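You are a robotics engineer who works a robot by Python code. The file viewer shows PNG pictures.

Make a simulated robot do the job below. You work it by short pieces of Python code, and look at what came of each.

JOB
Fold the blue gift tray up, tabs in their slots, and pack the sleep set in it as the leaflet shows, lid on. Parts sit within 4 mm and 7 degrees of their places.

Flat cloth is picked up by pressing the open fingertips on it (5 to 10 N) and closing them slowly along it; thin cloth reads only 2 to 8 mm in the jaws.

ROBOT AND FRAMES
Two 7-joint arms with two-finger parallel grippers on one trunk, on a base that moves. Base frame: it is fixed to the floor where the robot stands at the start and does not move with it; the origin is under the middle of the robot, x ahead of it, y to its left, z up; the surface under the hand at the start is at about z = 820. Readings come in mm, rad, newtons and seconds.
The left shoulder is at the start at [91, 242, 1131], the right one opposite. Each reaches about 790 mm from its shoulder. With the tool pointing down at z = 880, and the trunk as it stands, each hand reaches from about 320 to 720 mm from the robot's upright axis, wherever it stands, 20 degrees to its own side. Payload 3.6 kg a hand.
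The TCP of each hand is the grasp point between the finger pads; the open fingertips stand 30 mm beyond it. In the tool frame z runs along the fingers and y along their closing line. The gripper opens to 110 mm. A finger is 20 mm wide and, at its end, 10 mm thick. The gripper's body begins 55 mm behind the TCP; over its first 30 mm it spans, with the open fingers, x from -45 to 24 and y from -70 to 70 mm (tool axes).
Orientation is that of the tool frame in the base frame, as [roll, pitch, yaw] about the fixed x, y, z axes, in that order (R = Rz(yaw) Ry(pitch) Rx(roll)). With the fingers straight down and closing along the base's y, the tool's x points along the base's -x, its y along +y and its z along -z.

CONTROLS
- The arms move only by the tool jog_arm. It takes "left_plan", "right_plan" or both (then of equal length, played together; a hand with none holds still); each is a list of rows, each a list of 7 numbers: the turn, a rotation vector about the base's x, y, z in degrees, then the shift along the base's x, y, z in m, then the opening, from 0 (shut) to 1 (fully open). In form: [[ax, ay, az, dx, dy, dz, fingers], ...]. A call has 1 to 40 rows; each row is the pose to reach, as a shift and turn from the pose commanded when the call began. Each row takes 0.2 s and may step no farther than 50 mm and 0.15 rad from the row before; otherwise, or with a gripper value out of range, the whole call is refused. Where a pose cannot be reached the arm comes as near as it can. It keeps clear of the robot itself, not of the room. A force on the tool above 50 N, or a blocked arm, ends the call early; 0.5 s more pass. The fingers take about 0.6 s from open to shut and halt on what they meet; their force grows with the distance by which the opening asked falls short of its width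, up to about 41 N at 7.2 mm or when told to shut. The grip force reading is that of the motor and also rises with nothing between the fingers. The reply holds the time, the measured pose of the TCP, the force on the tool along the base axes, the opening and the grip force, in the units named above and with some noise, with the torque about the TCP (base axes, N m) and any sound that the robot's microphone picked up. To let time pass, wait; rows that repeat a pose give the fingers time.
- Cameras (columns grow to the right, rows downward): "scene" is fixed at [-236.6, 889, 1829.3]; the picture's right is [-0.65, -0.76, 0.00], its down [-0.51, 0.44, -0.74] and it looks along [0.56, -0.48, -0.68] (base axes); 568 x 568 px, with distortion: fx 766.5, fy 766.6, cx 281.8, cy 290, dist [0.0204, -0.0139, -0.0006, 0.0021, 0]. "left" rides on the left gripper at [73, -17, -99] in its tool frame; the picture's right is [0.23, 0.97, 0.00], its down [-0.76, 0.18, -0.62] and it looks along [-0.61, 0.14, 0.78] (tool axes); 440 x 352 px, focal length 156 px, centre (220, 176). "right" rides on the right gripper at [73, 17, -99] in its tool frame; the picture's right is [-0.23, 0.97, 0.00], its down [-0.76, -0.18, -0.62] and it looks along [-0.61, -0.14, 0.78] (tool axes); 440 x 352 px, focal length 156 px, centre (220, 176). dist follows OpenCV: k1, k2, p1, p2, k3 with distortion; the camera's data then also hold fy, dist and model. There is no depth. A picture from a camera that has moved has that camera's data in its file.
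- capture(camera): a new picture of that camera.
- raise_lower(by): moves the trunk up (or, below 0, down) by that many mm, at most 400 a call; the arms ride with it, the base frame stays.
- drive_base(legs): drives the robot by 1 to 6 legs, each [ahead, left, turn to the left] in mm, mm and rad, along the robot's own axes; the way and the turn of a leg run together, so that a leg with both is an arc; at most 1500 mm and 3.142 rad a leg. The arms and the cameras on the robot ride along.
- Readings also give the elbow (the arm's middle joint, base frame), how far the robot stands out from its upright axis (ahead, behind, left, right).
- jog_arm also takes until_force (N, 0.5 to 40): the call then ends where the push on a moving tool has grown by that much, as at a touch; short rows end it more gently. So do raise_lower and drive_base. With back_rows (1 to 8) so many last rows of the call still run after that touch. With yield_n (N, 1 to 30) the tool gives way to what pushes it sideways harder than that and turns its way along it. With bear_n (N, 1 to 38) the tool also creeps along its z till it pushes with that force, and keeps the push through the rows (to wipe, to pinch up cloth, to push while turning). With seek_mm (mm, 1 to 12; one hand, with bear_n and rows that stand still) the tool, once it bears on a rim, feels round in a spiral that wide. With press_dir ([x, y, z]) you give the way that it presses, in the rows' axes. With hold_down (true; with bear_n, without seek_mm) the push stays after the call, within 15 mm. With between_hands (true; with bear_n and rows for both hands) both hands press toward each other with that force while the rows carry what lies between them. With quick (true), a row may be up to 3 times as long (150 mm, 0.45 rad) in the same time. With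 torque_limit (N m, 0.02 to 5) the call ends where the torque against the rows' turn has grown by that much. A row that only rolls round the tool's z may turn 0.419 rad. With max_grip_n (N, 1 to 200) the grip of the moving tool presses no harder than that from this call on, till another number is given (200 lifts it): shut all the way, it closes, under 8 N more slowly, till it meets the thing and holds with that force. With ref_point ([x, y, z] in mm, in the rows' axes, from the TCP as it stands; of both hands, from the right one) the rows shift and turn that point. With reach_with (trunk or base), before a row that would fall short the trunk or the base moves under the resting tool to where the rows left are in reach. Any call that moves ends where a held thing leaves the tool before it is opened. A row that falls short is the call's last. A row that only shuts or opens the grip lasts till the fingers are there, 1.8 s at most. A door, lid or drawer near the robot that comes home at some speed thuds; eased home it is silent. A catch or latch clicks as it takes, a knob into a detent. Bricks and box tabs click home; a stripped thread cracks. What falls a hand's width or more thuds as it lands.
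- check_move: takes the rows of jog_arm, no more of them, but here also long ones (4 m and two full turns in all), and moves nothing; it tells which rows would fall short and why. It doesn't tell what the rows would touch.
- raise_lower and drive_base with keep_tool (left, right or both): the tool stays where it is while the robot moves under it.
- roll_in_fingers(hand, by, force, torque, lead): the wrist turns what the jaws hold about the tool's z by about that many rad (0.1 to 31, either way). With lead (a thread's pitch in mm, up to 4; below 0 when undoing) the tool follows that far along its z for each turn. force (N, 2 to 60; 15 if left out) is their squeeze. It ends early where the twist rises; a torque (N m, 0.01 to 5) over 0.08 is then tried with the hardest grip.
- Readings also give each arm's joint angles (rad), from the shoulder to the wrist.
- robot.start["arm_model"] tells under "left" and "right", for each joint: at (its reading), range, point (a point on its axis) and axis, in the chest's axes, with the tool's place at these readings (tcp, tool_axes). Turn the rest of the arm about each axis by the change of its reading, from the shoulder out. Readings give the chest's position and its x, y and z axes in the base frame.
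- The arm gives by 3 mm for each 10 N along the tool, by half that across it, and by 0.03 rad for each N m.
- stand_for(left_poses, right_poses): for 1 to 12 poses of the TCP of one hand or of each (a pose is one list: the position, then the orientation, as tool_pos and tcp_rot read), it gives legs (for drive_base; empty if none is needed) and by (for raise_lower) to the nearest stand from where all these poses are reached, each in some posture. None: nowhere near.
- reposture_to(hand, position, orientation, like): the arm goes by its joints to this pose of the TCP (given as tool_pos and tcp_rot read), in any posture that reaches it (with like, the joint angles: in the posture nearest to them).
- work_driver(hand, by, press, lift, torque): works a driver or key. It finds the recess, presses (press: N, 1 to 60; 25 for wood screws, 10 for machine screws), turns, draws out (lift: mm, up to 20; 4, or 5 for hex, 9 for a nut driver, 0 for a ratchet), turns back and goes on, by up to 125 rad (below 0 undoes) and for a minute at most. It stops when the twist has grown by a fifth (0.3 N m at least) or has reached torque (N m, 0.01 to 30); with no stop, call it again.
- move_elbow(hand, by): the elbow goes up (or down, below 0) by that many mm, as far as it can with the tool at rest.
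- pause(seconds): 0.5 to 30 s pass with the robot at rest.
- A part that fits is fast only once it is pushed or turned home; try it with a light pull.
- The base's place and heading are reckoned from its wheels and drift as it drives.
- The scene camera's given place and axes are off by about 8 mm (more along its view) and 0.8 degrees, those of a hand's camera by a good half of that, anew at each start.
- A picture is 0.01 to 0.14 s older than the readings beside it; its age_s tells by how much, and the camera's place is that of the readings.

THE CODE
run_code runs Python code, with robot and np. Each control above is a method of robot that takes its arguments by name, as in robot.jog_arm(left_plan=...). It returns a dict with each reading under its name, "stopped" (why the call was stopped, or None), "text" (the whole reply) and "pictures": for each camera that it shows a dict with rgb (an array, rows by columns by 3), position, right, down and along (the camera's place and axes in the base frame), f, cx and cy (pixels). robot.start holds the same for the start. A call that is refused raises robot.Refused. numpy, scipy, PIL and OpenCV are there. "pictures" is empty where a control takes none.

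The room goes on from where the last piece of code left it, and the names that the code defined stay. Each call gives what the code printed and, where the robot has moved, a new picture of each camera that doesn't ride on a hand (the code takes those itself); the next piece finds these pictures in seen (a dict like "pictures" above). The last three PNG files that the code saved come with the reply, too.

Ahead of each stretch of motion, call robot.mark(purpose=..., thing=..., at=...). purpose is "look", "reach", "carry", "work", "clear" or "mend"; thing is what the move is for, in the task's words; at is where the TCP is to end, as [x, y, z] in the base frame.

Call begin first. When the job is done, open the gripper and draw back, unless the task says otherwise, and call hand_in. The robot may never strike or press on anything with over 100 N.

Request:
begin()

```text
The code runs in /workdir/runs/start0.
time: 0.0
left_tool_pos: [392.7, 408.6, 1071.4]
left_tcp_rot: [3.141, -0.001, -3.14]
left_ft_force: [-0.4, -0.2, -0.9]
left_ft_torque: [0.06, 0.01, -0.02]
left_width: 109.6
left_finger_force: 0.1
left_joint angles: [1.703, 1.405, -1.045, 2.021, 2.861, -2.628, 1.745]
left_elbow: [168.9, 543.8, 1141.8]
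right_tool_pos: [471.1, 6.1, 1078.5]
right_tcp_rot: [-3.141, -0.001, -3.141]
right_ft_force: [0.2, -0.3, -0.7]
right_ft_torque: [-0.01, -0.02, -0.02]
right_width: 109.9
right_finger_force: 0.1
right_joint angles: [2.217, 0.173, -1.695, 1.527, -1.733, 1.883, -2.423]
right_elbow: [377.1, -267.4, 1262.7]
trunk travel left (down, up): [-248.0, 515.0]
robot x, y, heading: [-1.4, 3.6, 0.003]
stands out: [530.0, 270.0, 614.0, 327.0]
chest position: [72.6, 1.1, 1135.0]
chest axes: [[0.9801, 0.0, -0.1985], [0.0, 1.0, -0.0002], [0.1985, 0.0002, 0.9801]]
at 0 s; pictures: scene
```

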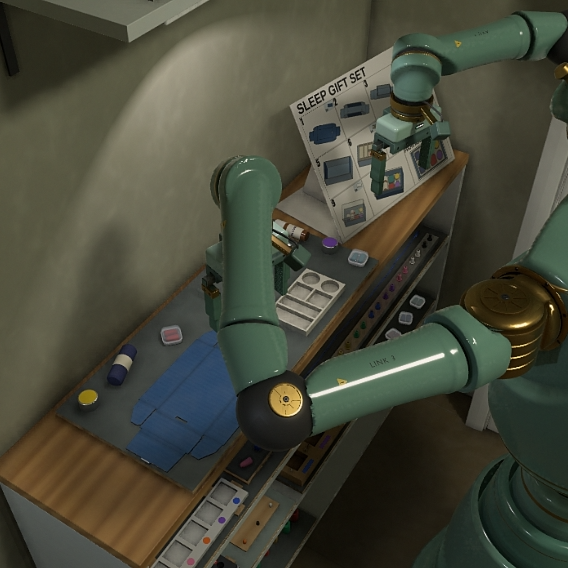

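```python
from PIL import Image
import cv2, json
print(robot.start.keys())
def save(p,name,scale=2):
    im=Image.fromarray(p['rgb'])
    im=im.resize((int(im.width*scale),int(im.height*scale)),Image.LANCZOS)
    im.save(name)
P={}
for c in ['scene','left','right']:
    r=robot.capture(camera=c)
    P[c]=r['pictures'][c]
    print(c,{k:v for k,v in P[c].items() if k!='rgb'})
    save(P[c],c+'.png',2.5)
print(robot.start['arm_model'])
print([m for m in dir(robot) if not m.startswith('_')])
```

```text
dict_keys(['stopped', 'text', 'time', 'left_tool_pos', 'left_tcp_rot', 'left_ft_force', 'left_ft_torque', 'left_width', 'left_finger_force', 'left_joint angles', 'left_elbow', 'right_tool_pos', 'right_tcp_rot', 'right_ft_force', 'right_ft_torque', 'right_width', 'right_finger_force', 'right_joint angles', 'right_elbow', 'trunk travel left (down, up)', 'robot x, y, heading', 'stands out', 'chest position', 'chest axes', 'pictures', 'arm_model'])
scene {'position': array([-236.6,  889. , 1829.3]), 'right': array([-0.6501, -0.7599,  0.    ]), 'down': array([-0.5132,  0.4391, -0.7375]), 'along': array([ 0.5604, -0.4794, -0.6754]), 'f': 766.5, 'cx': 281.8, 'cy': 290.0, 'fy': 766.6, 'dist': array([ 0.0204, -0.0139, -0.0006,  0.0021,  0.    ]), 'model': 'radial', 'age_s': 0.077}
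left {'position': array([ 319.7,  392.7, 1170.5]), 'right': array([-2.282e-01,  9.736e-01, -3.000e-04]), 'down': array([0.7619, 0.1787, 0.6225]), 'along': array([ 0.6061,  0.1418, -0.7827]), 'f': 156.3, 'cx': 220.0, 'cy': 176.0, 'age_s': 0.049}
right {'position': array([ 397. ,   22.7, 1177.6]), 'right': array([ 0.228 ,  0.9737, -0.0012]), 'down': array([ 0.7613, -0.1775,  0.6237]), 'along': array([ 0.6071, -0.1431, -0.7816]), 'f': 156.3, 'cx': 220.0, 'cy': 176.0, 'age_s': 0.05}
{'left': {'at': [1.70292, 1.40447, -1.04598, 2.02109, 2.8599, -2.62899, 1.74533], 'range': [[-1.15192, 2.96706], [-0.40143, 2.56563], [-2.56563, 2.56563], [0.03491, 2.51327], [-2.86234, 2.86234], [-2.86234, 2.86234], [-3.00197, 3.00197]], 'point': [[19.3, 173.5, 0.2], [19.3, 241.5, 0.2], [34.7, 333.8, 2.3], [93.2, 545.0, 24.9], [165.5, 517.6, 82.9], [289.0, 408.3, 188.5], [299.9, 408.3, 134.6]], 'axis': [[0.0, -1.0, -0.0002], [-0.1323, -0.0002, 0.9912], [-0.1641, -0.9862, -0.0221], [0.6044, -0.0828, -0.7924], [-0.6305, 0.5583, -0.5392], [-0.9353, 0.1495, 0.3208], [-0.1987, -0.0002, 0.9801]], 'slides': [False, False, False, False, False, False, False], 'tcp': [326.8, 408.3, 2.3], 'tool_axes': [[-0.9801, -0.001, -0.1987], [-0.001, 1.0, 0.0], [0.1987, 0.0002, -0.9801]]}, 'right': {'at': [2.21674, 0.17349, -1.69471, 1.52769, -1.73241, 1.88391, -2.42182], 'range': [[-1.15192, 2.96706], [-0.40143, 2.56563], [-2.56563, 2.56563], [0.03491, 2.51327], [-2.86234, 2.86234], [-2.86234, 2.86234], [-3.00197, 3.00197]], 'point': [[19.3, -173.9, 0.1], [19.3, -241.9, 0.1], [92.9, -258.1, 55.7], [270.8, -267.3, 185.4], [316.0, -184.2, 205.5], [363.9, 5.6, 211.4], [374.8, 5.6, 157.5]], 'axis': [[0.0, -1.0, -0.0002], [0.6024, 0.0002, -0.7982], [0.7862, -0.1726, 0.5933], [-0.5808, 0.1216, 0.8049], [0.2448, 0.9691, 0.0302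], [-0.4602, 0.6512, -0.6035], [0.1986, 0.0002, -0.9801]], 'slides': [False, False, False, False, False, False, False], 'tcp': [401.7, 5.6, 25.2], 'tool_axes': [[-0.9801, -0.0001, -0.1986], [-0.0002, 1.0, 0.0001], [0.1986, 0.0002, -0.9801]]}}
['Refused', 'start']
at 0 s; pictures: scene.png, left.png, right.png
```

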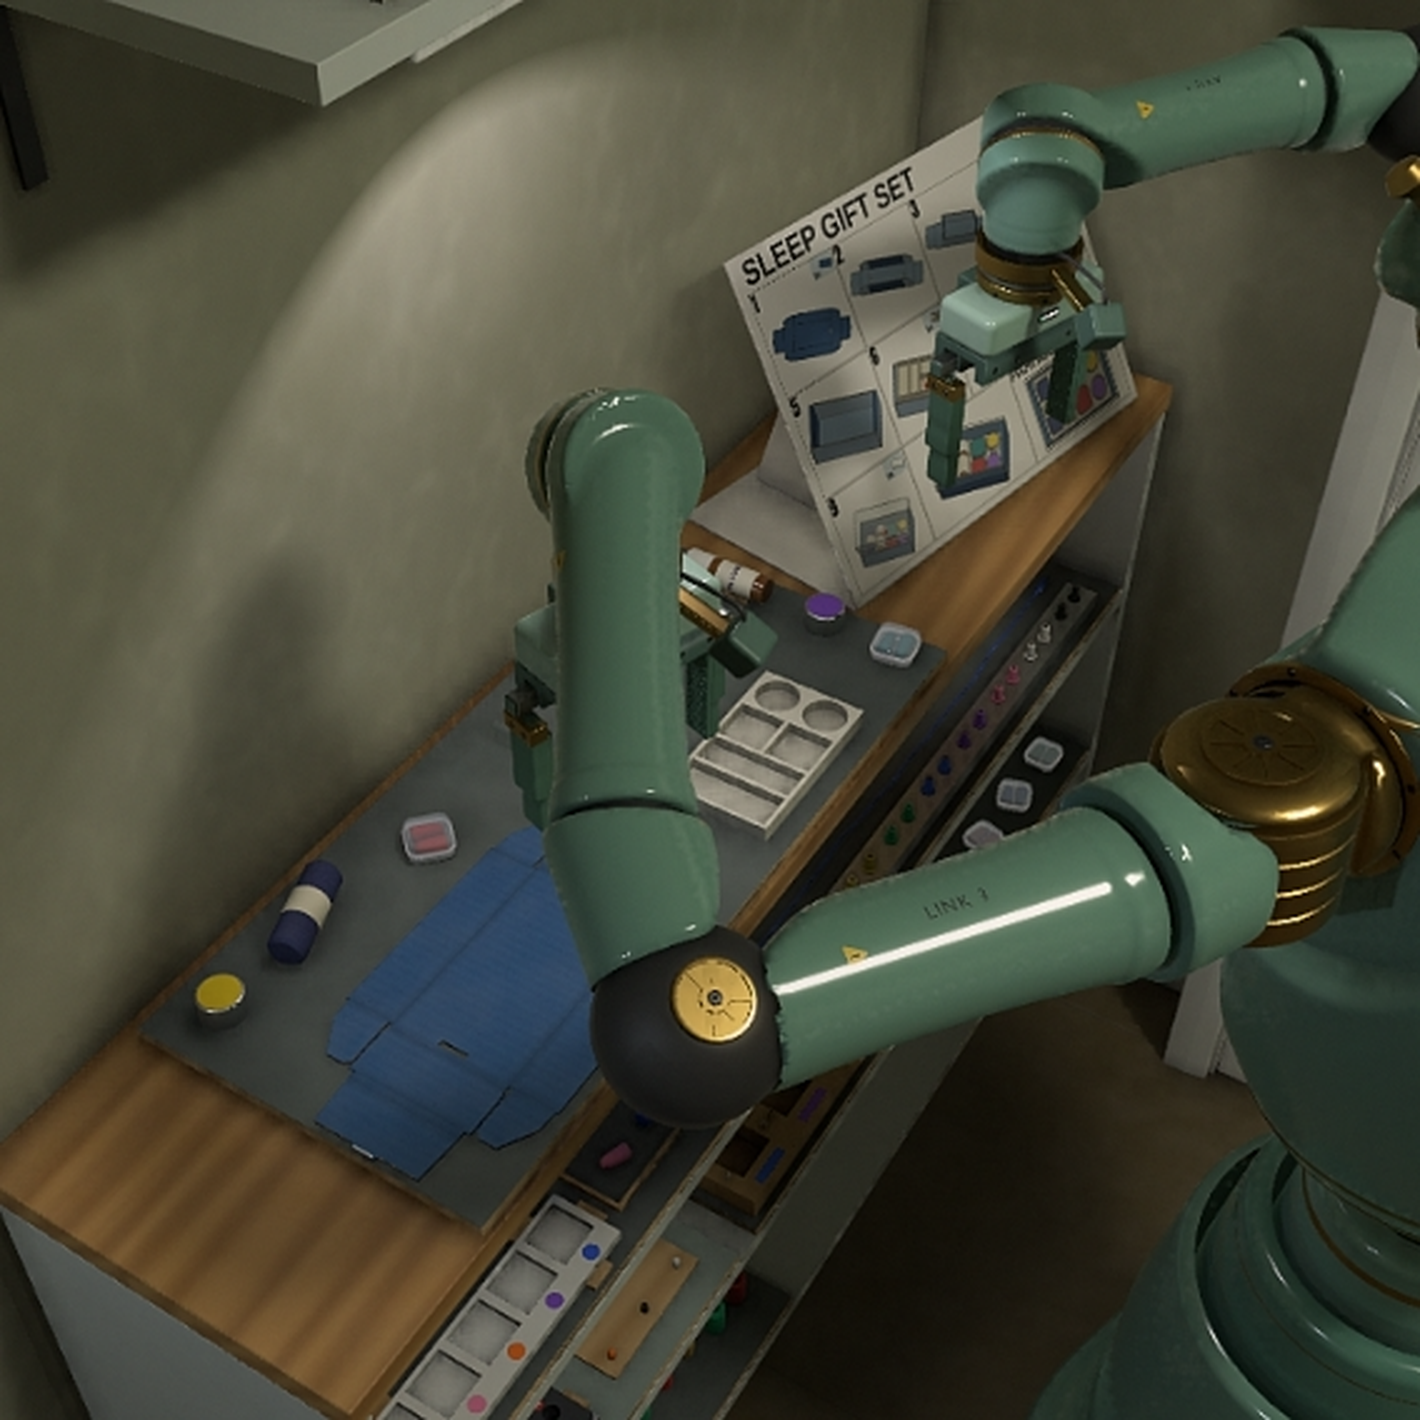

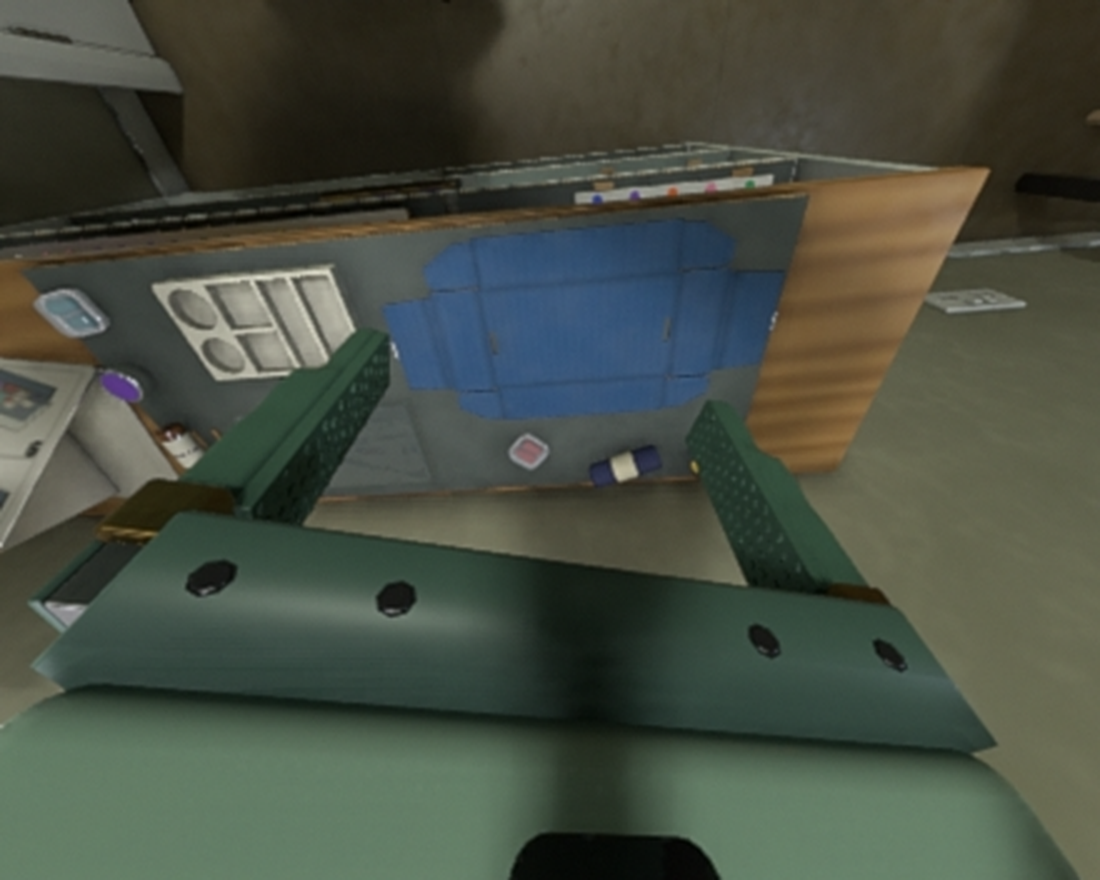

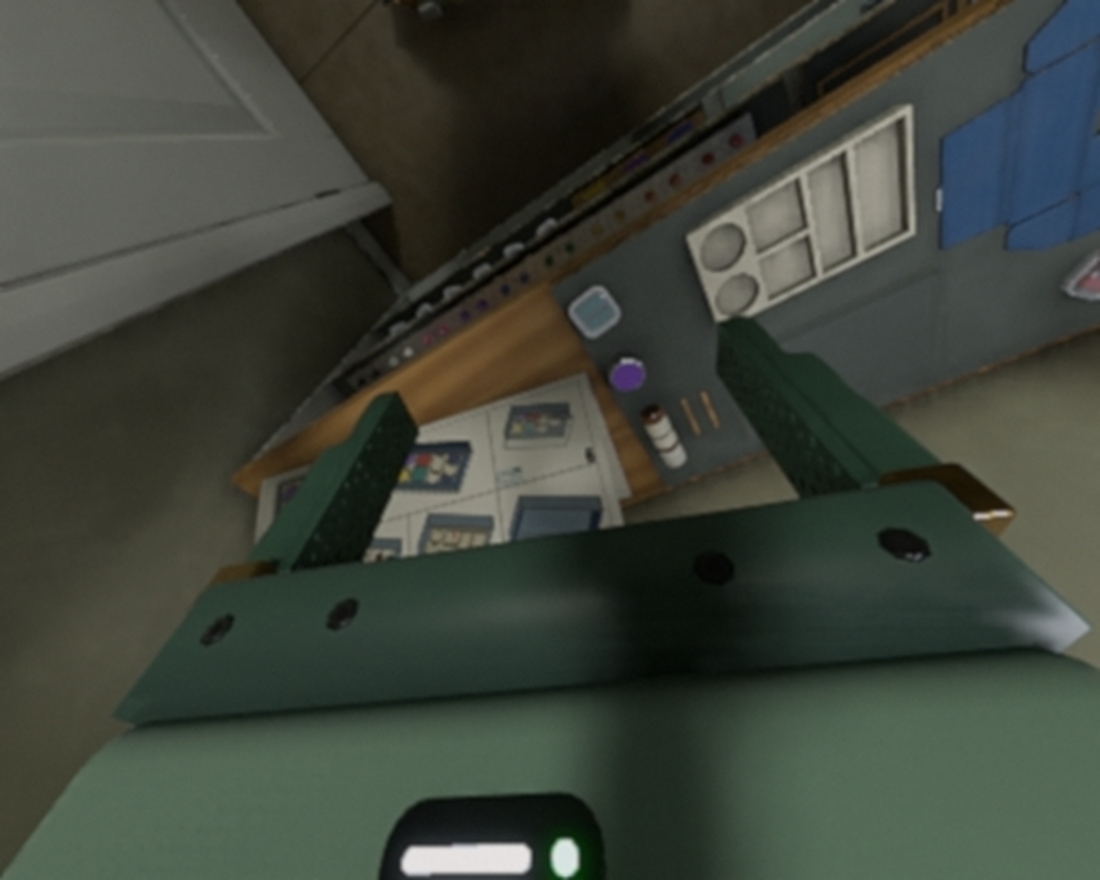

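```python
def avg(c,n=8):
    ps=[robot.capture(camera=c)['pictures'][c] for _ in range(n)]
    p=dict(ps[-1]); p['rgb']=np.mean([q['rgb'].astype(float) for q in ps],0).round().astype(np.uint8)
    for k in ['position','right','down','along']:
        p[k]=np.mean([q[k] for q in ps],0)
    return p
def proj(p,X):
    X=np.asarray(X,float); d=X-p['position']
    z=d@p['along']; x=d@p['right']/z; y=d@p['down']/z
    if 'dist' in p and p['dist'] is not None:
        k1,k2,p1,p2,k3=p['dist']; r2=x*x+y*y; f=1+k1*r2+k2*r2*r2+k3*r2**3
        x,y=x*f+2*p1*x*y+p2*(r2+2*x*x), y*f+p1*(r2+2*y*y)+2*p2*x*y
    uv=np.stack([p['cx']+p['f']*x,p['cy']+p.get('fy',p['f'])*y],-1)
    uv[z<=1]=-1000
    return uv
def ray(p,u,v):
    x=(u-p['cx'])/p['f']; y=(v-p['cy'])/p.get('fy',p['f'])
    if 'dist' in p and p['dist'] is not None:
        x,y=cv2.undistortPoints(np.array([[[x,y]]],float),np.eye(3),np.array(p['dist']))[0,0]
    d=p['along']+x*p['right']+y*p['down']; return d/np.linalg.norm(d)
def hit(p,u,v,z):
    d=ray(p,u,v); return p['position']+d*(z-p['position'][2])/d[2]
def tri(obs):
    A=np.zeros((3,3));b=np.zeros(3)
    for p,u,v in obs:
        d=ray(p,u,v);M=np.eye(3)-np.outer(d,d);A+=M;b+=M@p['position']
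    X=np.linalg.solve(A,b)
    return X,[np.round(proj(p,X[None])[0]-[u,v],1) for p,u,v in obs]
from PIL import ImageDraw
def ortho(p,z,x0,x1,y0,y1,s=2,name=None,grid=50,gain=1.0):
    # top view: x up, y to the left
    W=int((y1-y0)*s);H=int((x1-x0)*s)
    jj,ii=np.meshgrid(np.arange(W),np.arange(H))
    X=np.stack([x1-ii/s,y1-jj/s,np.full(ii.shape,z)],-1).reshape(-1,3)
    uv=proj(p,X).reshape(H,W,2).astype(np.float32)
    im=cv2.remap(p['rgb'],uv[...,0],uv[...,1],cv2.INTER_CUBIC)
    im=np.clip(im*float(gain),0,255).astype(np.uint8)
    I=Image.fromarray(im); D=ImageDraw.Draw(I,'RGBA')
    if grid:
        for x in np.arange(np.ceil(x0/grid)*grid,x1,grid):
            D.line([(0,(x1-x)*s),(W,(x1-x)*s)],fill=(255,255,0,60)); D.text((2,(x1-x)*s),str(int(x)),fill=(255,255,0,255))
        for y in np.arange(np.ceil(y0/grid)*grid,y1,grid):
            D.line([((y1-y)*s,0),((y1-y)*s,H)],fill=(255,255,0,60)); D.text(((y1-y)*s+2,2),str(int(y)),fill=(255,255,0,255))
    if name: I.save(name)
    return I
def crop(p,u0,v0,u1,v1,s,name=None,gain=1.0,grid=0):
    a=np.clip(p['rgb'][v0:v1,u0:u1]*float(gain),0,255).astype(np.uint8)
    I=Image.fromarray(a).resize((int((u1-u0)*s),int((v1-v0)*s)),Image.BICUBIC)
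    if grid:
        D=ImageDraw.Draw(I,'RGBA')
        for u in range(-(-u0//grid)*grid,u1,grid):
            D.line([((u-u0+.5)*s,0),((u-u0+.5)*s,I.height)],fill=(255,255,0,50)); D.text(((u-u0+.5)*s+2,2),str(u),fill=(255,255,0,255))
        for v in range(-(-v0//grid)*grid,v1,grid):
            D.line([(0,(v-v0+.5)*s),(I.width,(v-v0+.5)*s)],fill=(255,255,0,50)); D.text((2,(v-v0+.5)*s),str(v),fill=(255,255,0,255))
    if name: I.save(name)
    return I
S0=avg('scene');L0=avg('left');R0=avg('right')
crop(S0,280,40,470,250,6,'a.png',1.4)
ortho(S0,820,280,780,-250,750,1.5,'b.png',gain=1.4)
ortho(L0,820,280,780,-250,750,1.5,'c.png',gain=1.4)
```

```text
at 0 s; pictures: a.png, b.png, c.png
```

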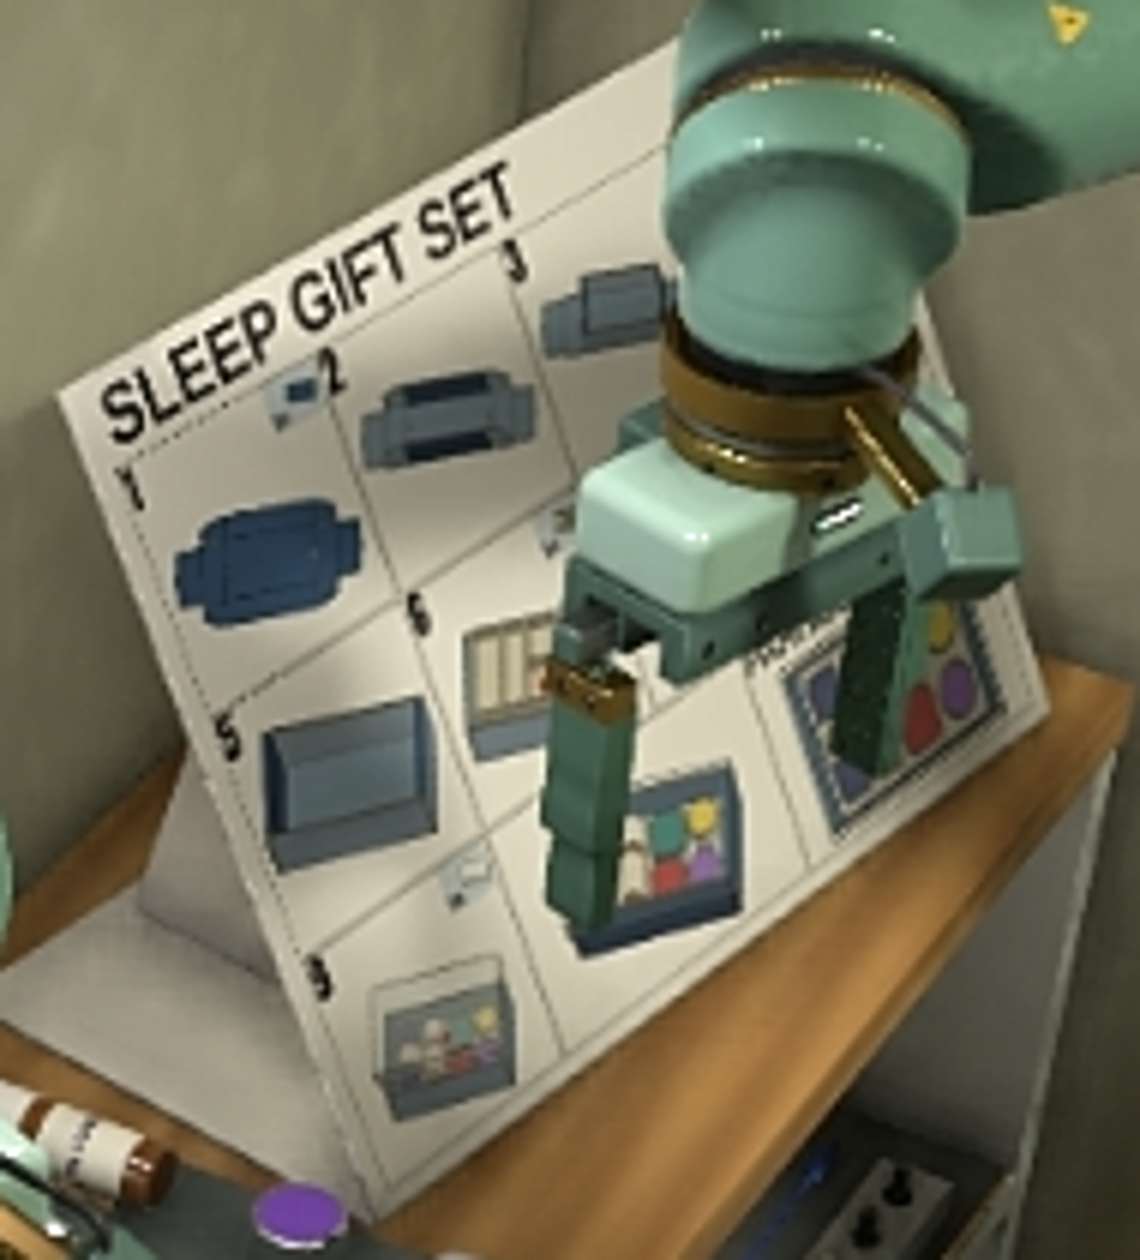

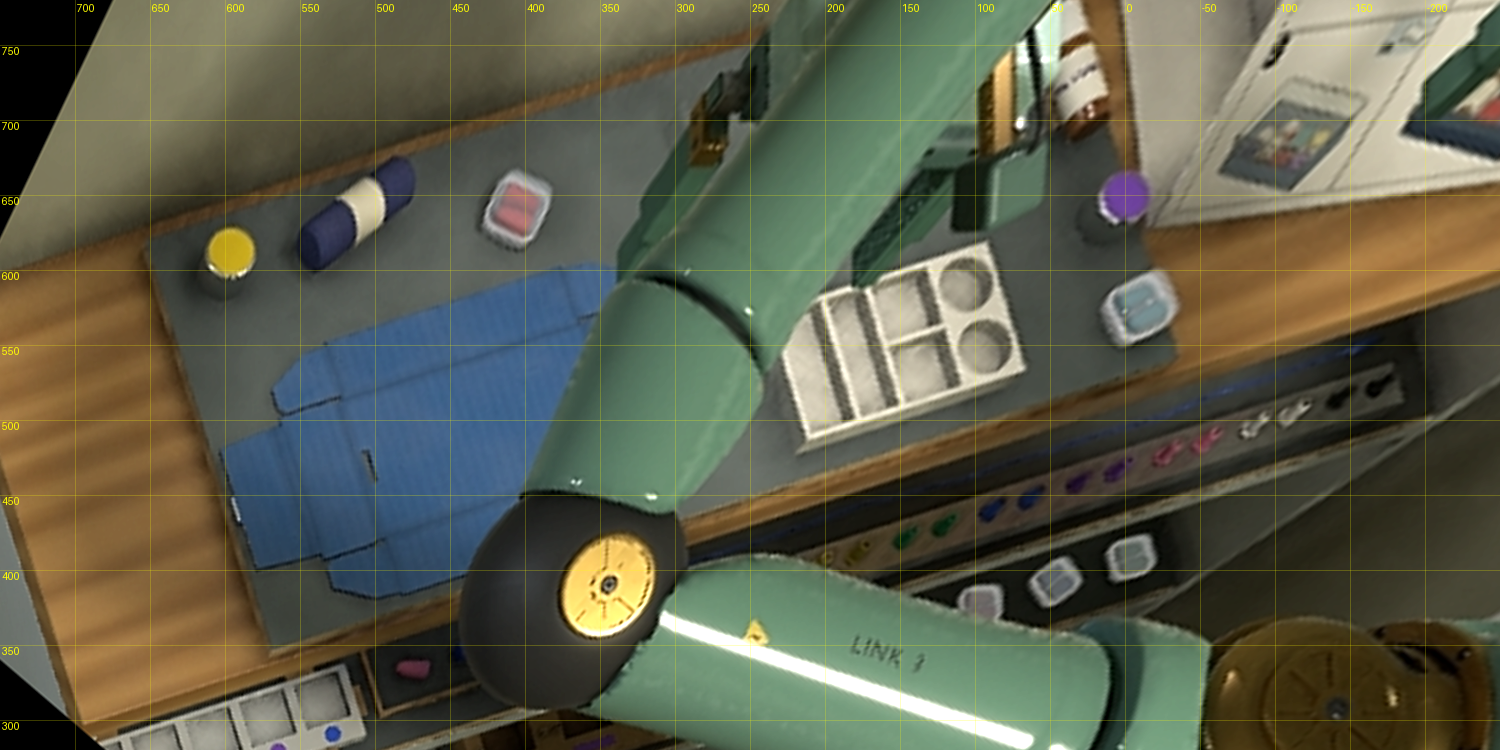

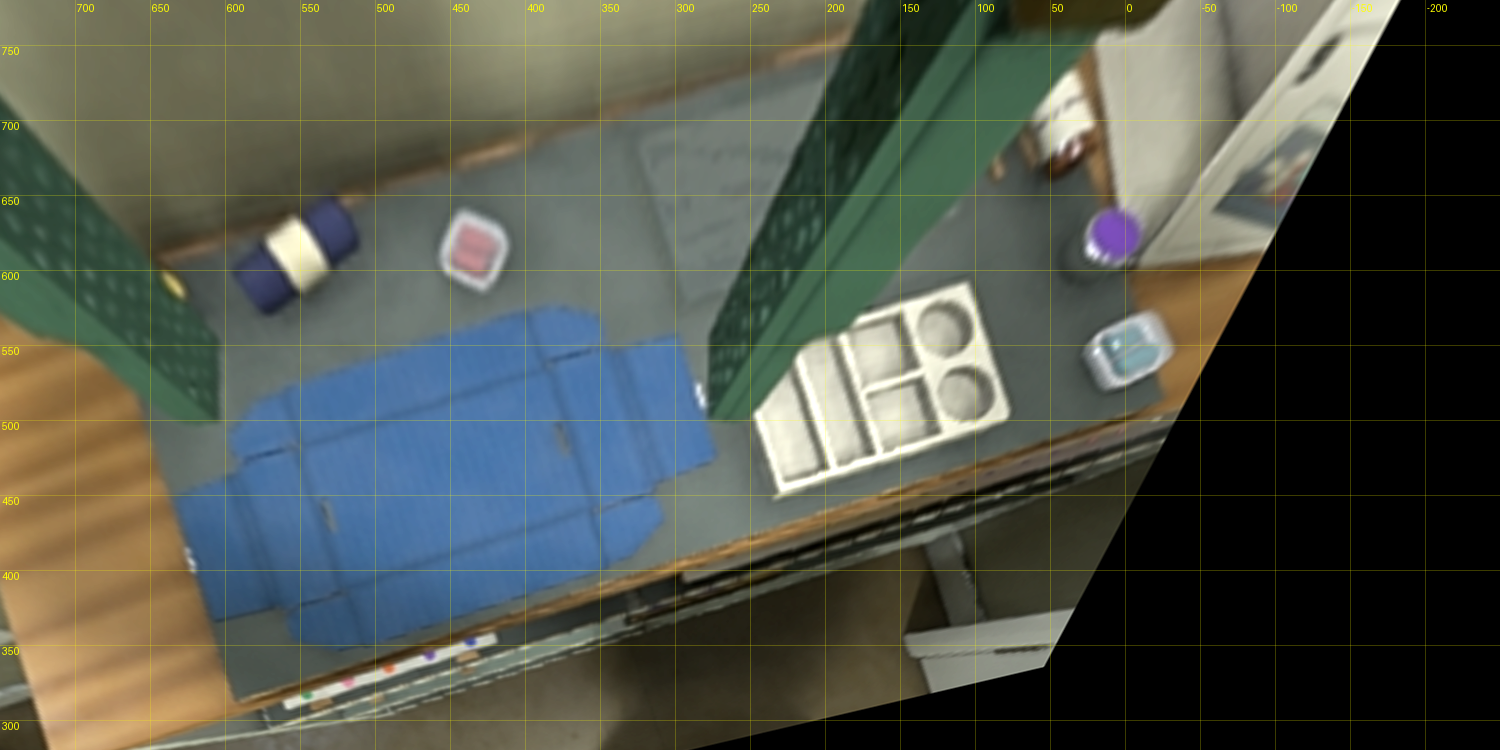

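```python
crop(S0,40,300,270,510,6,'a.png',1.6,grid=10)
crop(L0,140,70,340,205,7,'b.png',1.3,grid=10)
crop(R0,210,20,440,200,6,'c.png',1.5,grid=10)
```

```text
at 0 s; pictures: a.png, b.png, c.png
```

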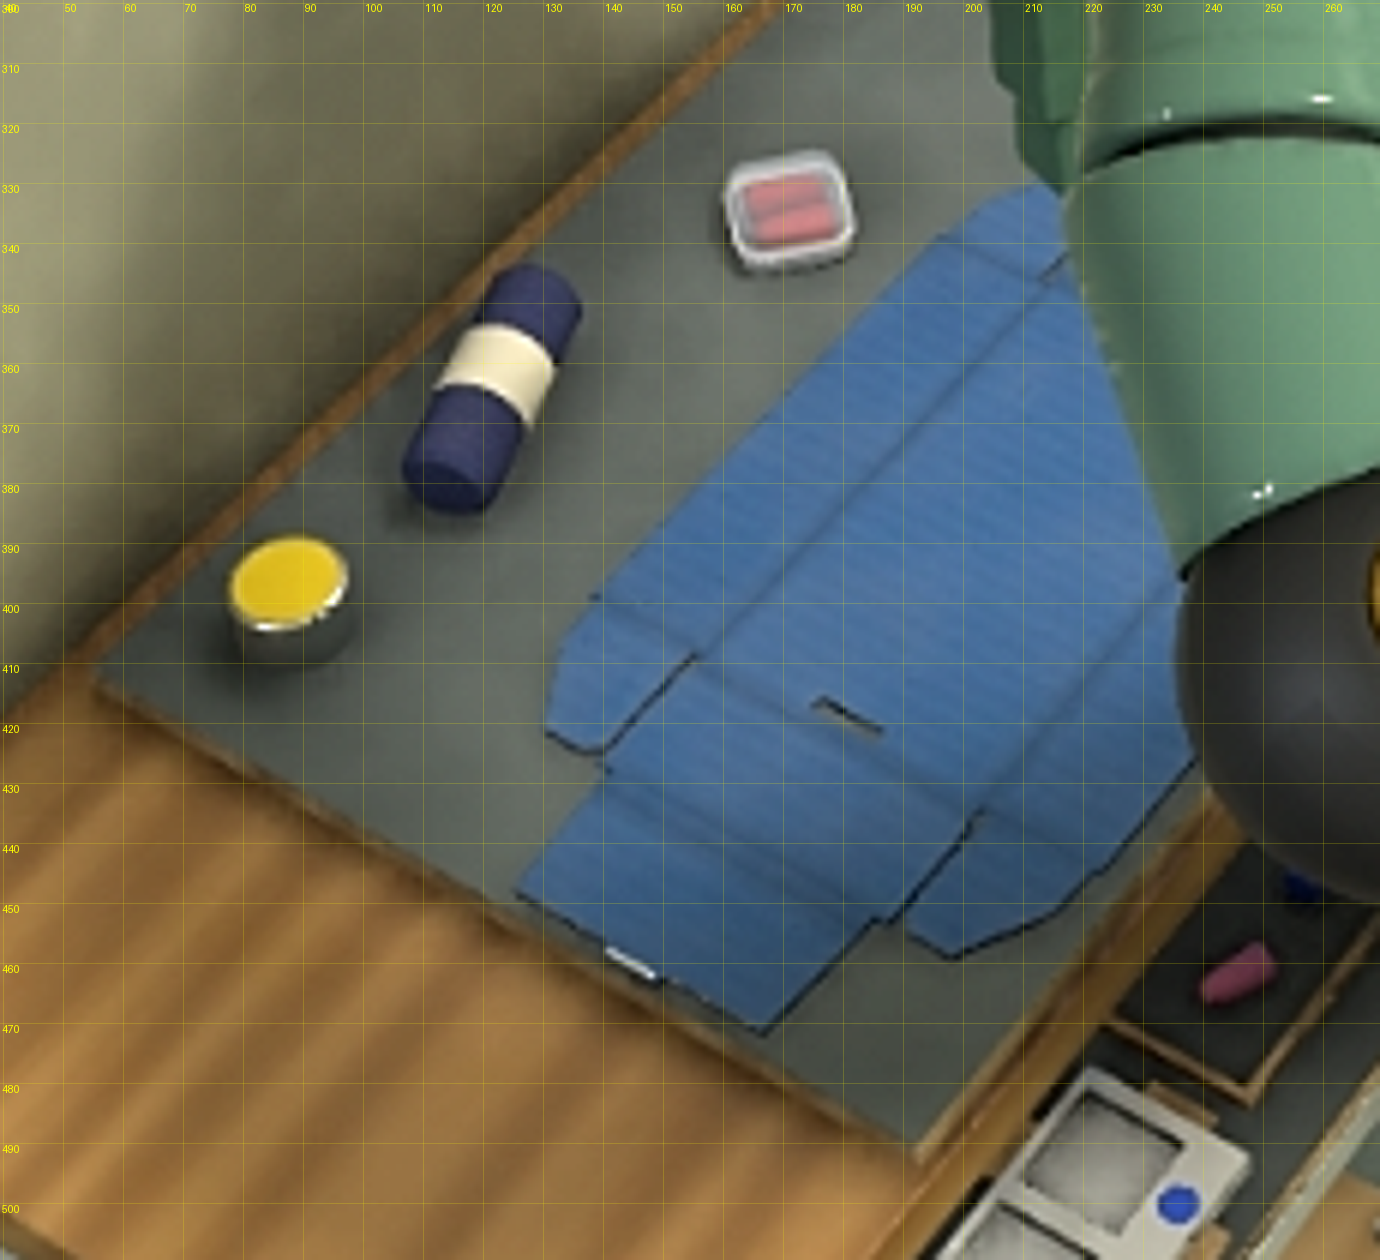

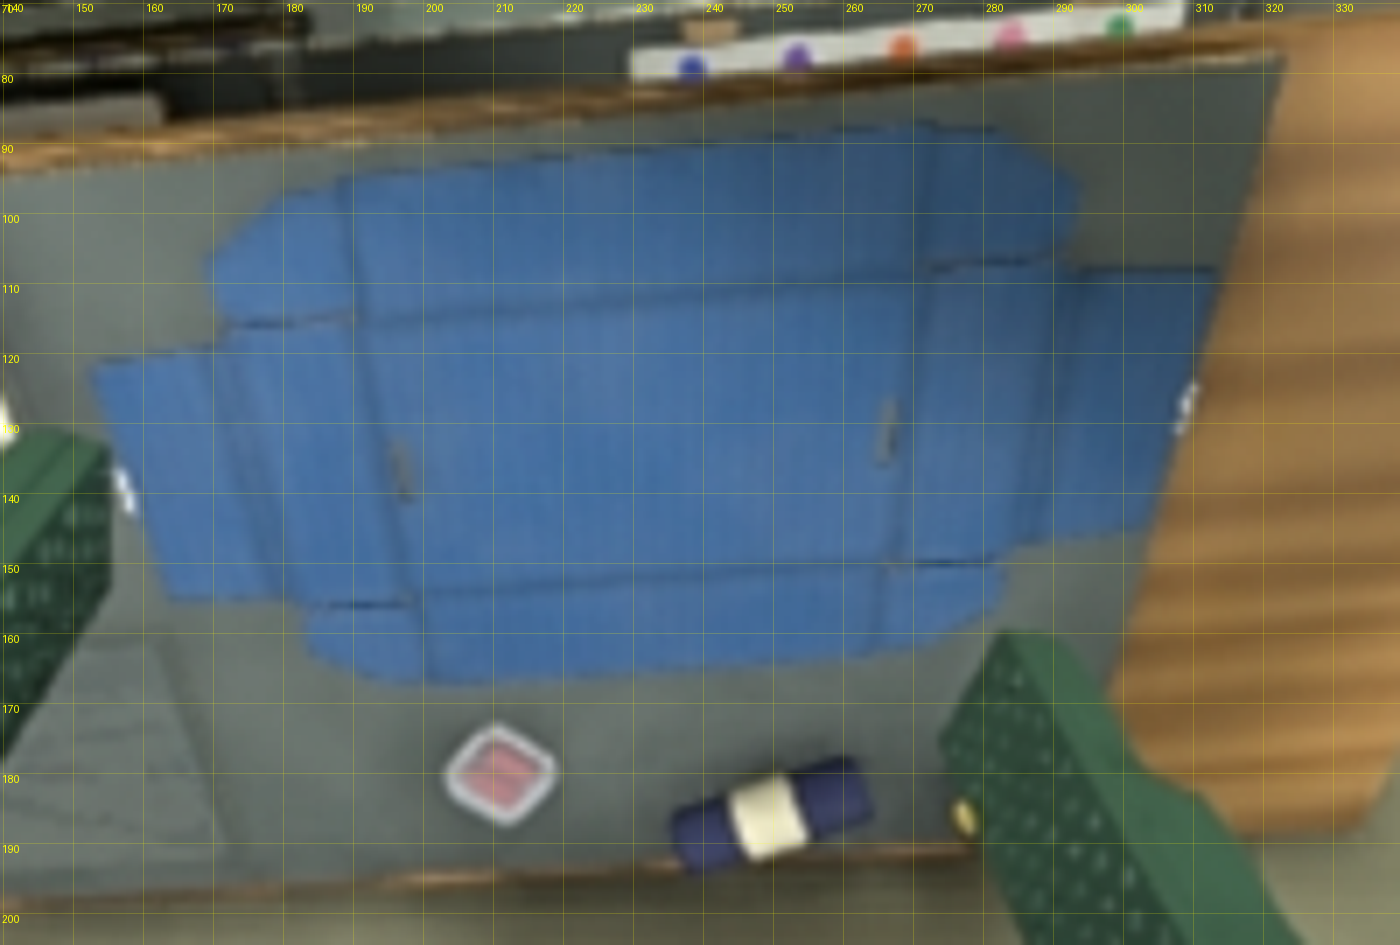

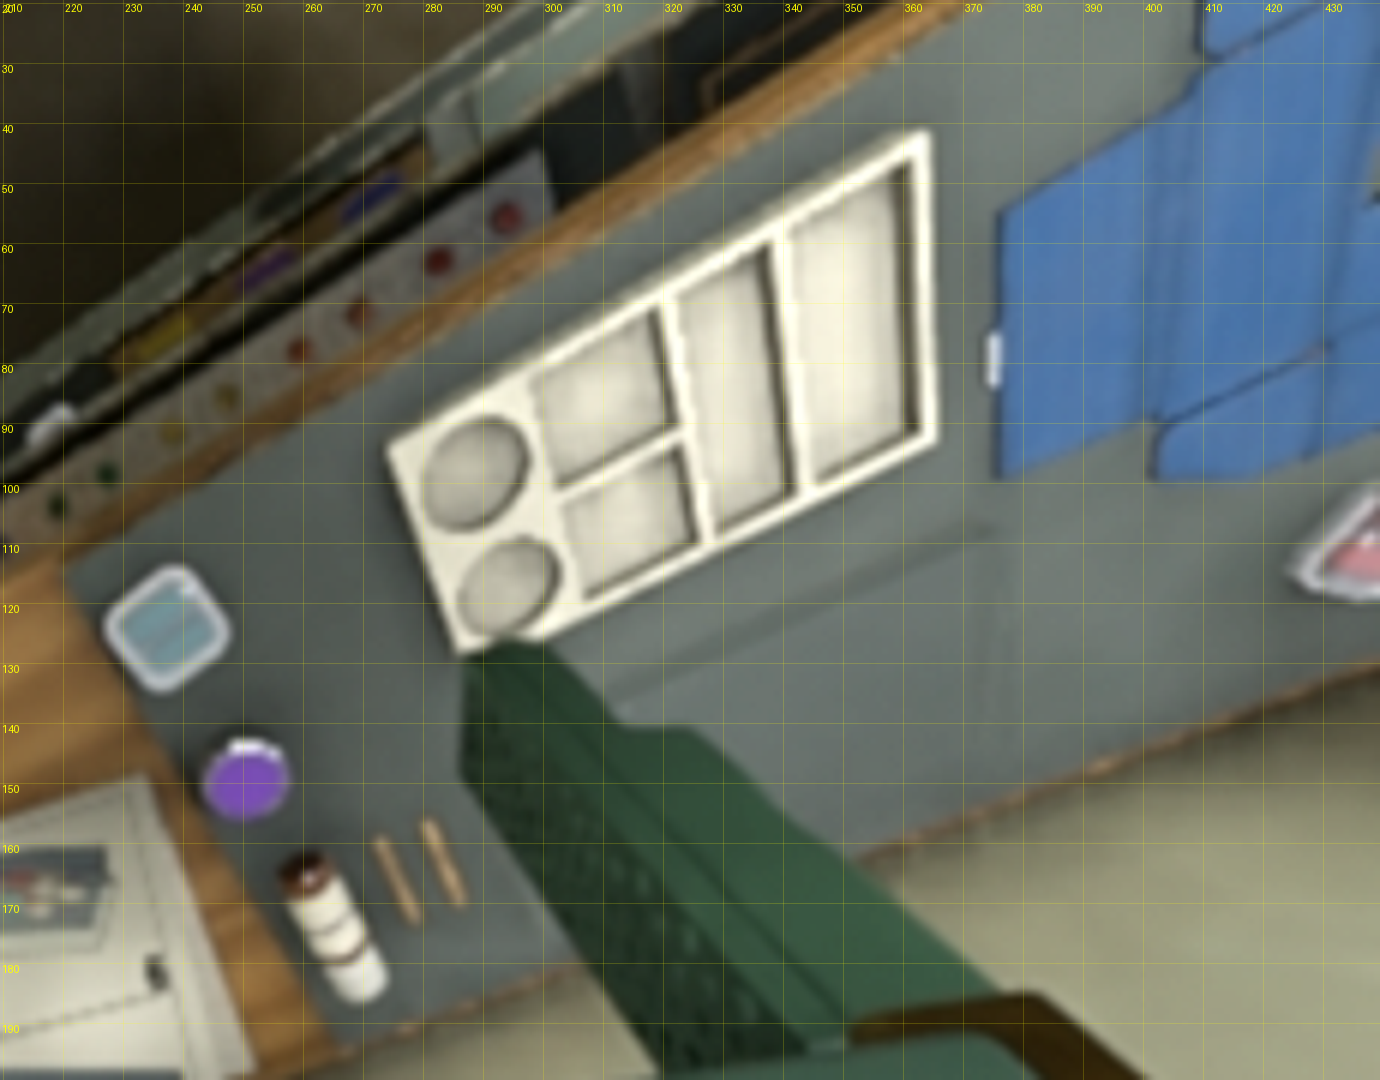

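```python
crop(S0,255,200,395,350,8,'a.png',1.5,grid=10)
crop(L0,0,85,190,215,7,'b.png',1.3,grid=10)
```

```text
at 0 s; pictures: a.png, b.png
```

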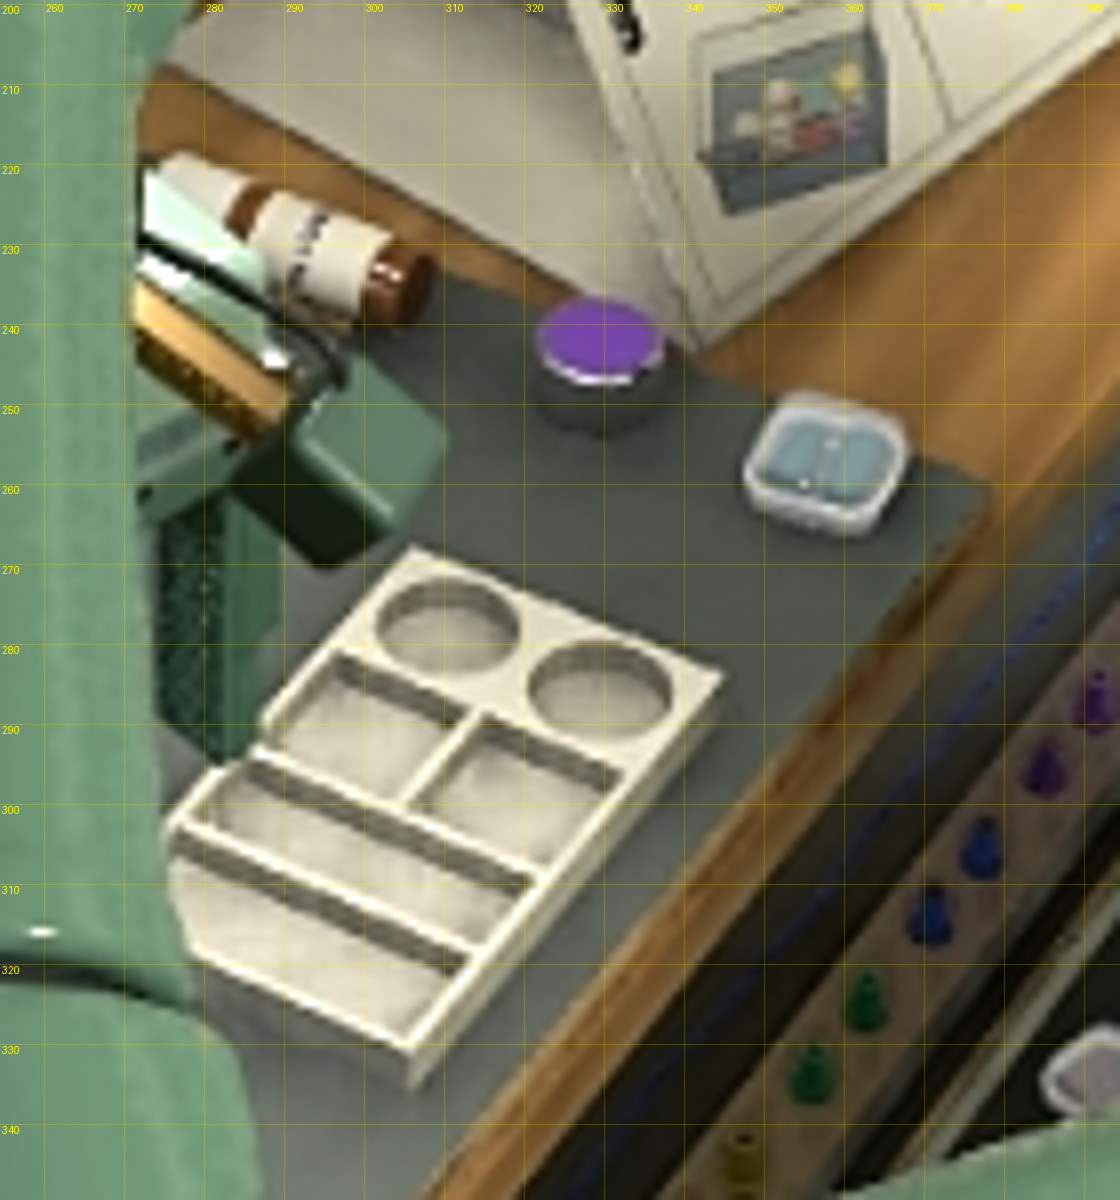

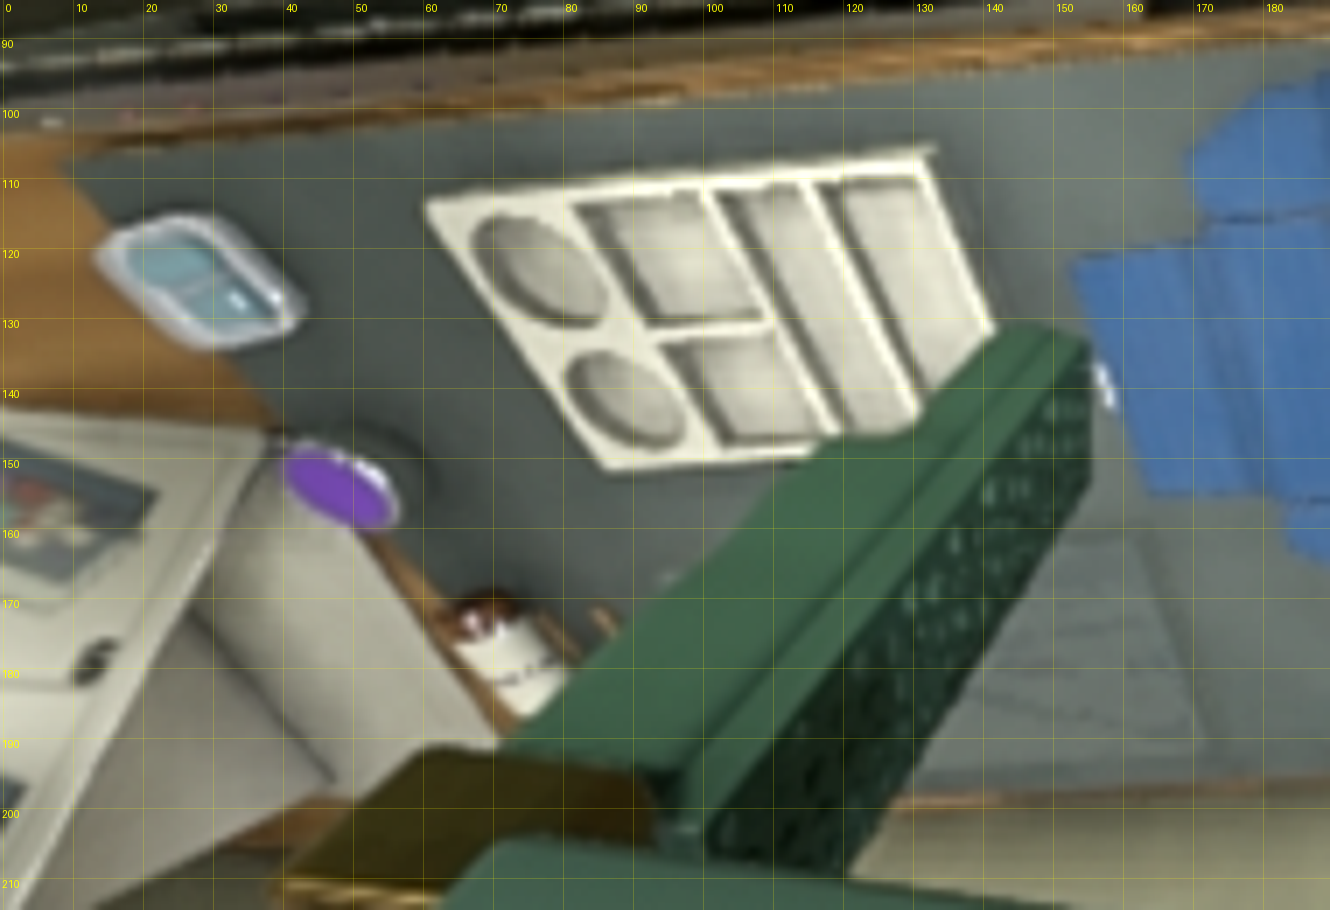

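```python
from scipy.optimize import least_squares
from scipy.spatial.transform import Rotation as Rot
C={'matFL':dict(S=(192.5,492.5),L=(322.5,77.8)),
'matFR':dict(S=(378,260),L=(7.5,107.5),R=(220,114)),
'slotL':dict(S=(181,418.7),L=(266.3,131.3)),
'tabL':dict(S=(144.5,460),L=(308.8,127.7)),
'tabR':dict(L=(157.3,139.7),R=(375,79.5)),
'inRn':dict(L=(152,122),R=(376,55)),'inRf':dict(L=(163.3,155.2),R=(375.5,99.3)),
'inLf':dict(S=(125.3,448),L=(302.5,144.5)),'inLn':dict(S=(166.5,471.5),L=(313,108)),
'insFR':dict(S=(345,284),L=(60,113.3),R=(273.7,94)),'insBR':dict(S=(306,268),L=(86,151.7),R=(285.5,128.5)),'insFL':dict(S=(306,331),L=(131,106.8),R=(364,41)),
'purple':dict(S=(329.3,241.7),L=(47.7,154.3),R=(250.3,150.3)),
'blue':dict(S=(357.7,256.5),L=(27,125),R=(237.3,124.3)),
'pink':dict(S=(171,333.5),L=(211,180.3)),
'baseLf':dict(S=(155.5,408.8),L=(267.5,150.3)),'baseLn':dict(S=(203,434.8),L=(271,108)),
'baseRf':dict(S=(213,346),L=(198.3,155.3),R=(430,77.5)),
'leaf':dict(S=(341.5,243.5),L=(37.5,146),R=(234,148.5))}
cams=dict(S=S0,L=L0,R=R0)
for k,o in C.items():
    X,e=tri([(cams[c],*uv) for c,uv in o.items()]); print(k,X.round(1),e)
```

```text
matFL [318.8 577.8 853.3] [array([4.1, 1.7]), array([0.4, 4. ])]
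matFR [500.8   3.1 853.4] [array([3.2, 5.6]), array([-4.6,  1.8]), array([2.4, 3.4])]
slotL [429.9 518.1 864.5] [array([4.4, 3. ]), array([0.5, 4.1])]
tabL [404.8 602.6 859.3] [array([4.7, 3.4]), array([0.2, 4.3])]
tabR [502.2 290.2 843.3] [array([-0. , -0.5]), array([0.2, 0.6])]
inRn [463.6 279.5 842.1] [array([-0.1, -0.8]), array([0.2, 1. ])]
inRf [539.9 303.7 843.5] [array([-0. , -0.7]), array([0.3, 0.8])]
inLf [443.6 612.8 856.3] [array([4.5, 3.9]), array([0.1, 4.1])]
inLn [367.7 588.3 859. ] [array([4.7, 2.7]), array([0.4, 4.4])]
insFR [485.3 107.8 862.3] [array([3.4, 5.8]), array([-3.5,  2.2]), array([2.4, 3.6])]
insBR [564.6 132.3 860.3] [array([4.1, 6.9]), array([-2.4,  0.9]), array([2.5, 5.5])]
insFL [440.9 244.8 863.5] [array([3.9, 5.7]), array([-2.6,  2.4]), array([3.4, 3.7])]
purple [590.3  50.7 867.3] [array([2.9, 6.3]), array([-2.5,  2.3]), array([1.2, 3.1])]
blue [526.6  33.2 861.8] [array([3.4, 5.7]), array([-3.4,  2.2]), array([2.1, 3.4])]
pink [587.3 429.9 867.6] [array([3.4, 5.3]), array([-0.6,  4.2])]
baseLf [471.5 538.5 864.2] [array([4.1, 3.8]), array([0.2, 4. ])]
baseLn [384.7 508.7 863. ] [array([4.4, 2.2]), array([0.8, 4.1])]
baseRf [524.7 384.5 851.9] [array([4.5, 6.6]), array([-1.2,  2.4]), array([2.9, 3.7])]
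leaf [588.7  15.5 846.4] [array([3.5, 5.7]), array([-1.9,  2.4]), array([1.4, 2.9])]
at 0 s; pictures: none, as the robot has not moved
```

```python
def adj(p,d):
    # d: rotvec (deg, camera axes), shift (mm, camera axes)
    M=np.stack([p['right'],p['down'],p['along']],1)
    u,_,vt=np.linalg.svd(M);M=u@vt
    M2=M@Rot.from_rotvec(np.radians(d[:3])).as_matrix()
    q=dict(p);q['right'],q['down'],q['along']=M2.T;q['position']=p['position']+M@d[3:6]
    if 'dist' not in p or p['dist'] is None:
        q['cx']=p['cx']-.5;q['cy']=p['cy']-.5
    return q
names=list(C)
flat=['slotL','inRn','inRf','inLf','inLn','baseLf','baseLn','baseRf']
def res(x):
    cs={c:adj(cams[c],x[6*i:6*i+6]) for i,c in enumerate('SLR')}
    X=x[20:].reshape(-1,3);r=[]
    for k,Xk in zip(names,X):
        for c,uv in C[k].items(): r+=list((proj(cs[c],Xk[None])[0]-uv)/.5)
        if k in flat: r.append((Xk[2]-x[18])/.5)
        if k in('matFL','matFR'): r.append((Xk[2]-x[18]+1.5)/1)
        if k.startswith('ins'): r.append((Xk[2]-x[19])/.3)
    r+=list(x[0:3]/.6)+list(x[3:6]/[6,6,10])+list(x[6:9]/.3)+list(x[9:12]/2.5)+list(x[12:15]/.3)+list(x[15:18]/2.5)
    return np.array(r)
X0=np.array([tri([(cams[c],*uv) for c,uv in C[k].items()])[0] for k in names])
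s=least_squares(res,np.r_[np.zeros(18),843,855,X0.ravel()])
print(s.cost,s.x[:18].reshape(3,6).round(2),s.x[18:20])
for k,Xk in zip(names,s.x[20:].reshape(-1,3)):print(k,Xk.round(1))
cal={c:s.x[6*i:6*i+6] for i,c in enumerate(['scene','left','right'])}
ZT=s.x[18]
ortho(adj(S0,cal['scene']),ZT,280,760,-50,680,2,'a.png',gain=1.4)
ortho(adj(L0,cal['left']),ZT,280,760,-50,680,2,'b.png',gain=1.4)
ortho(adj(R0,cal['right']),ZT,280,760,-50,680,2,'c.png',gain=1.4)
```

```text
30.240317507360583 [[-0.62  0.44 -0.5  -3.32  4.37 -3.1 ]
 [ 0.21  0.13  0.13 -1.57 -0.18 -1.35]
 [-0.12  0.04 -0.02  1.03  0.06  0.71]] [843.55653418 853.65590584]
matFL [311.3 582.8 840. ]
matFR [4.992e+02 6.000e-01 8.421e+02]
slotL [428.2 521.2 843.8]
tabL [399.5 607.8 845. ]
tabR [502.6 290.5 844. ]
inRn [463.8 279.6 843.4]
inRf [540.4 304.4 843.6]
inLf [438.3 617.7 843.4]
inLn [361.9 593.6 843.6]
insFR [482.6 107.6 853.6]
insBR [561.4 133.4 853.6]
insFL [437.8 245.8 853.8]
purple [587.2  51.1 860.2]
blue [524.4  32.1 852.6]
pink [585.3 430.8 853.1]
baseLf [470.7 541.7 843.9]
baseLn [381.  512.1 843.6]
baseRf [522.1 387.1 843.5]
leaf [585.8  15.2 838.7]
at 0 s; pictures: a.png, b.png, c.png
```

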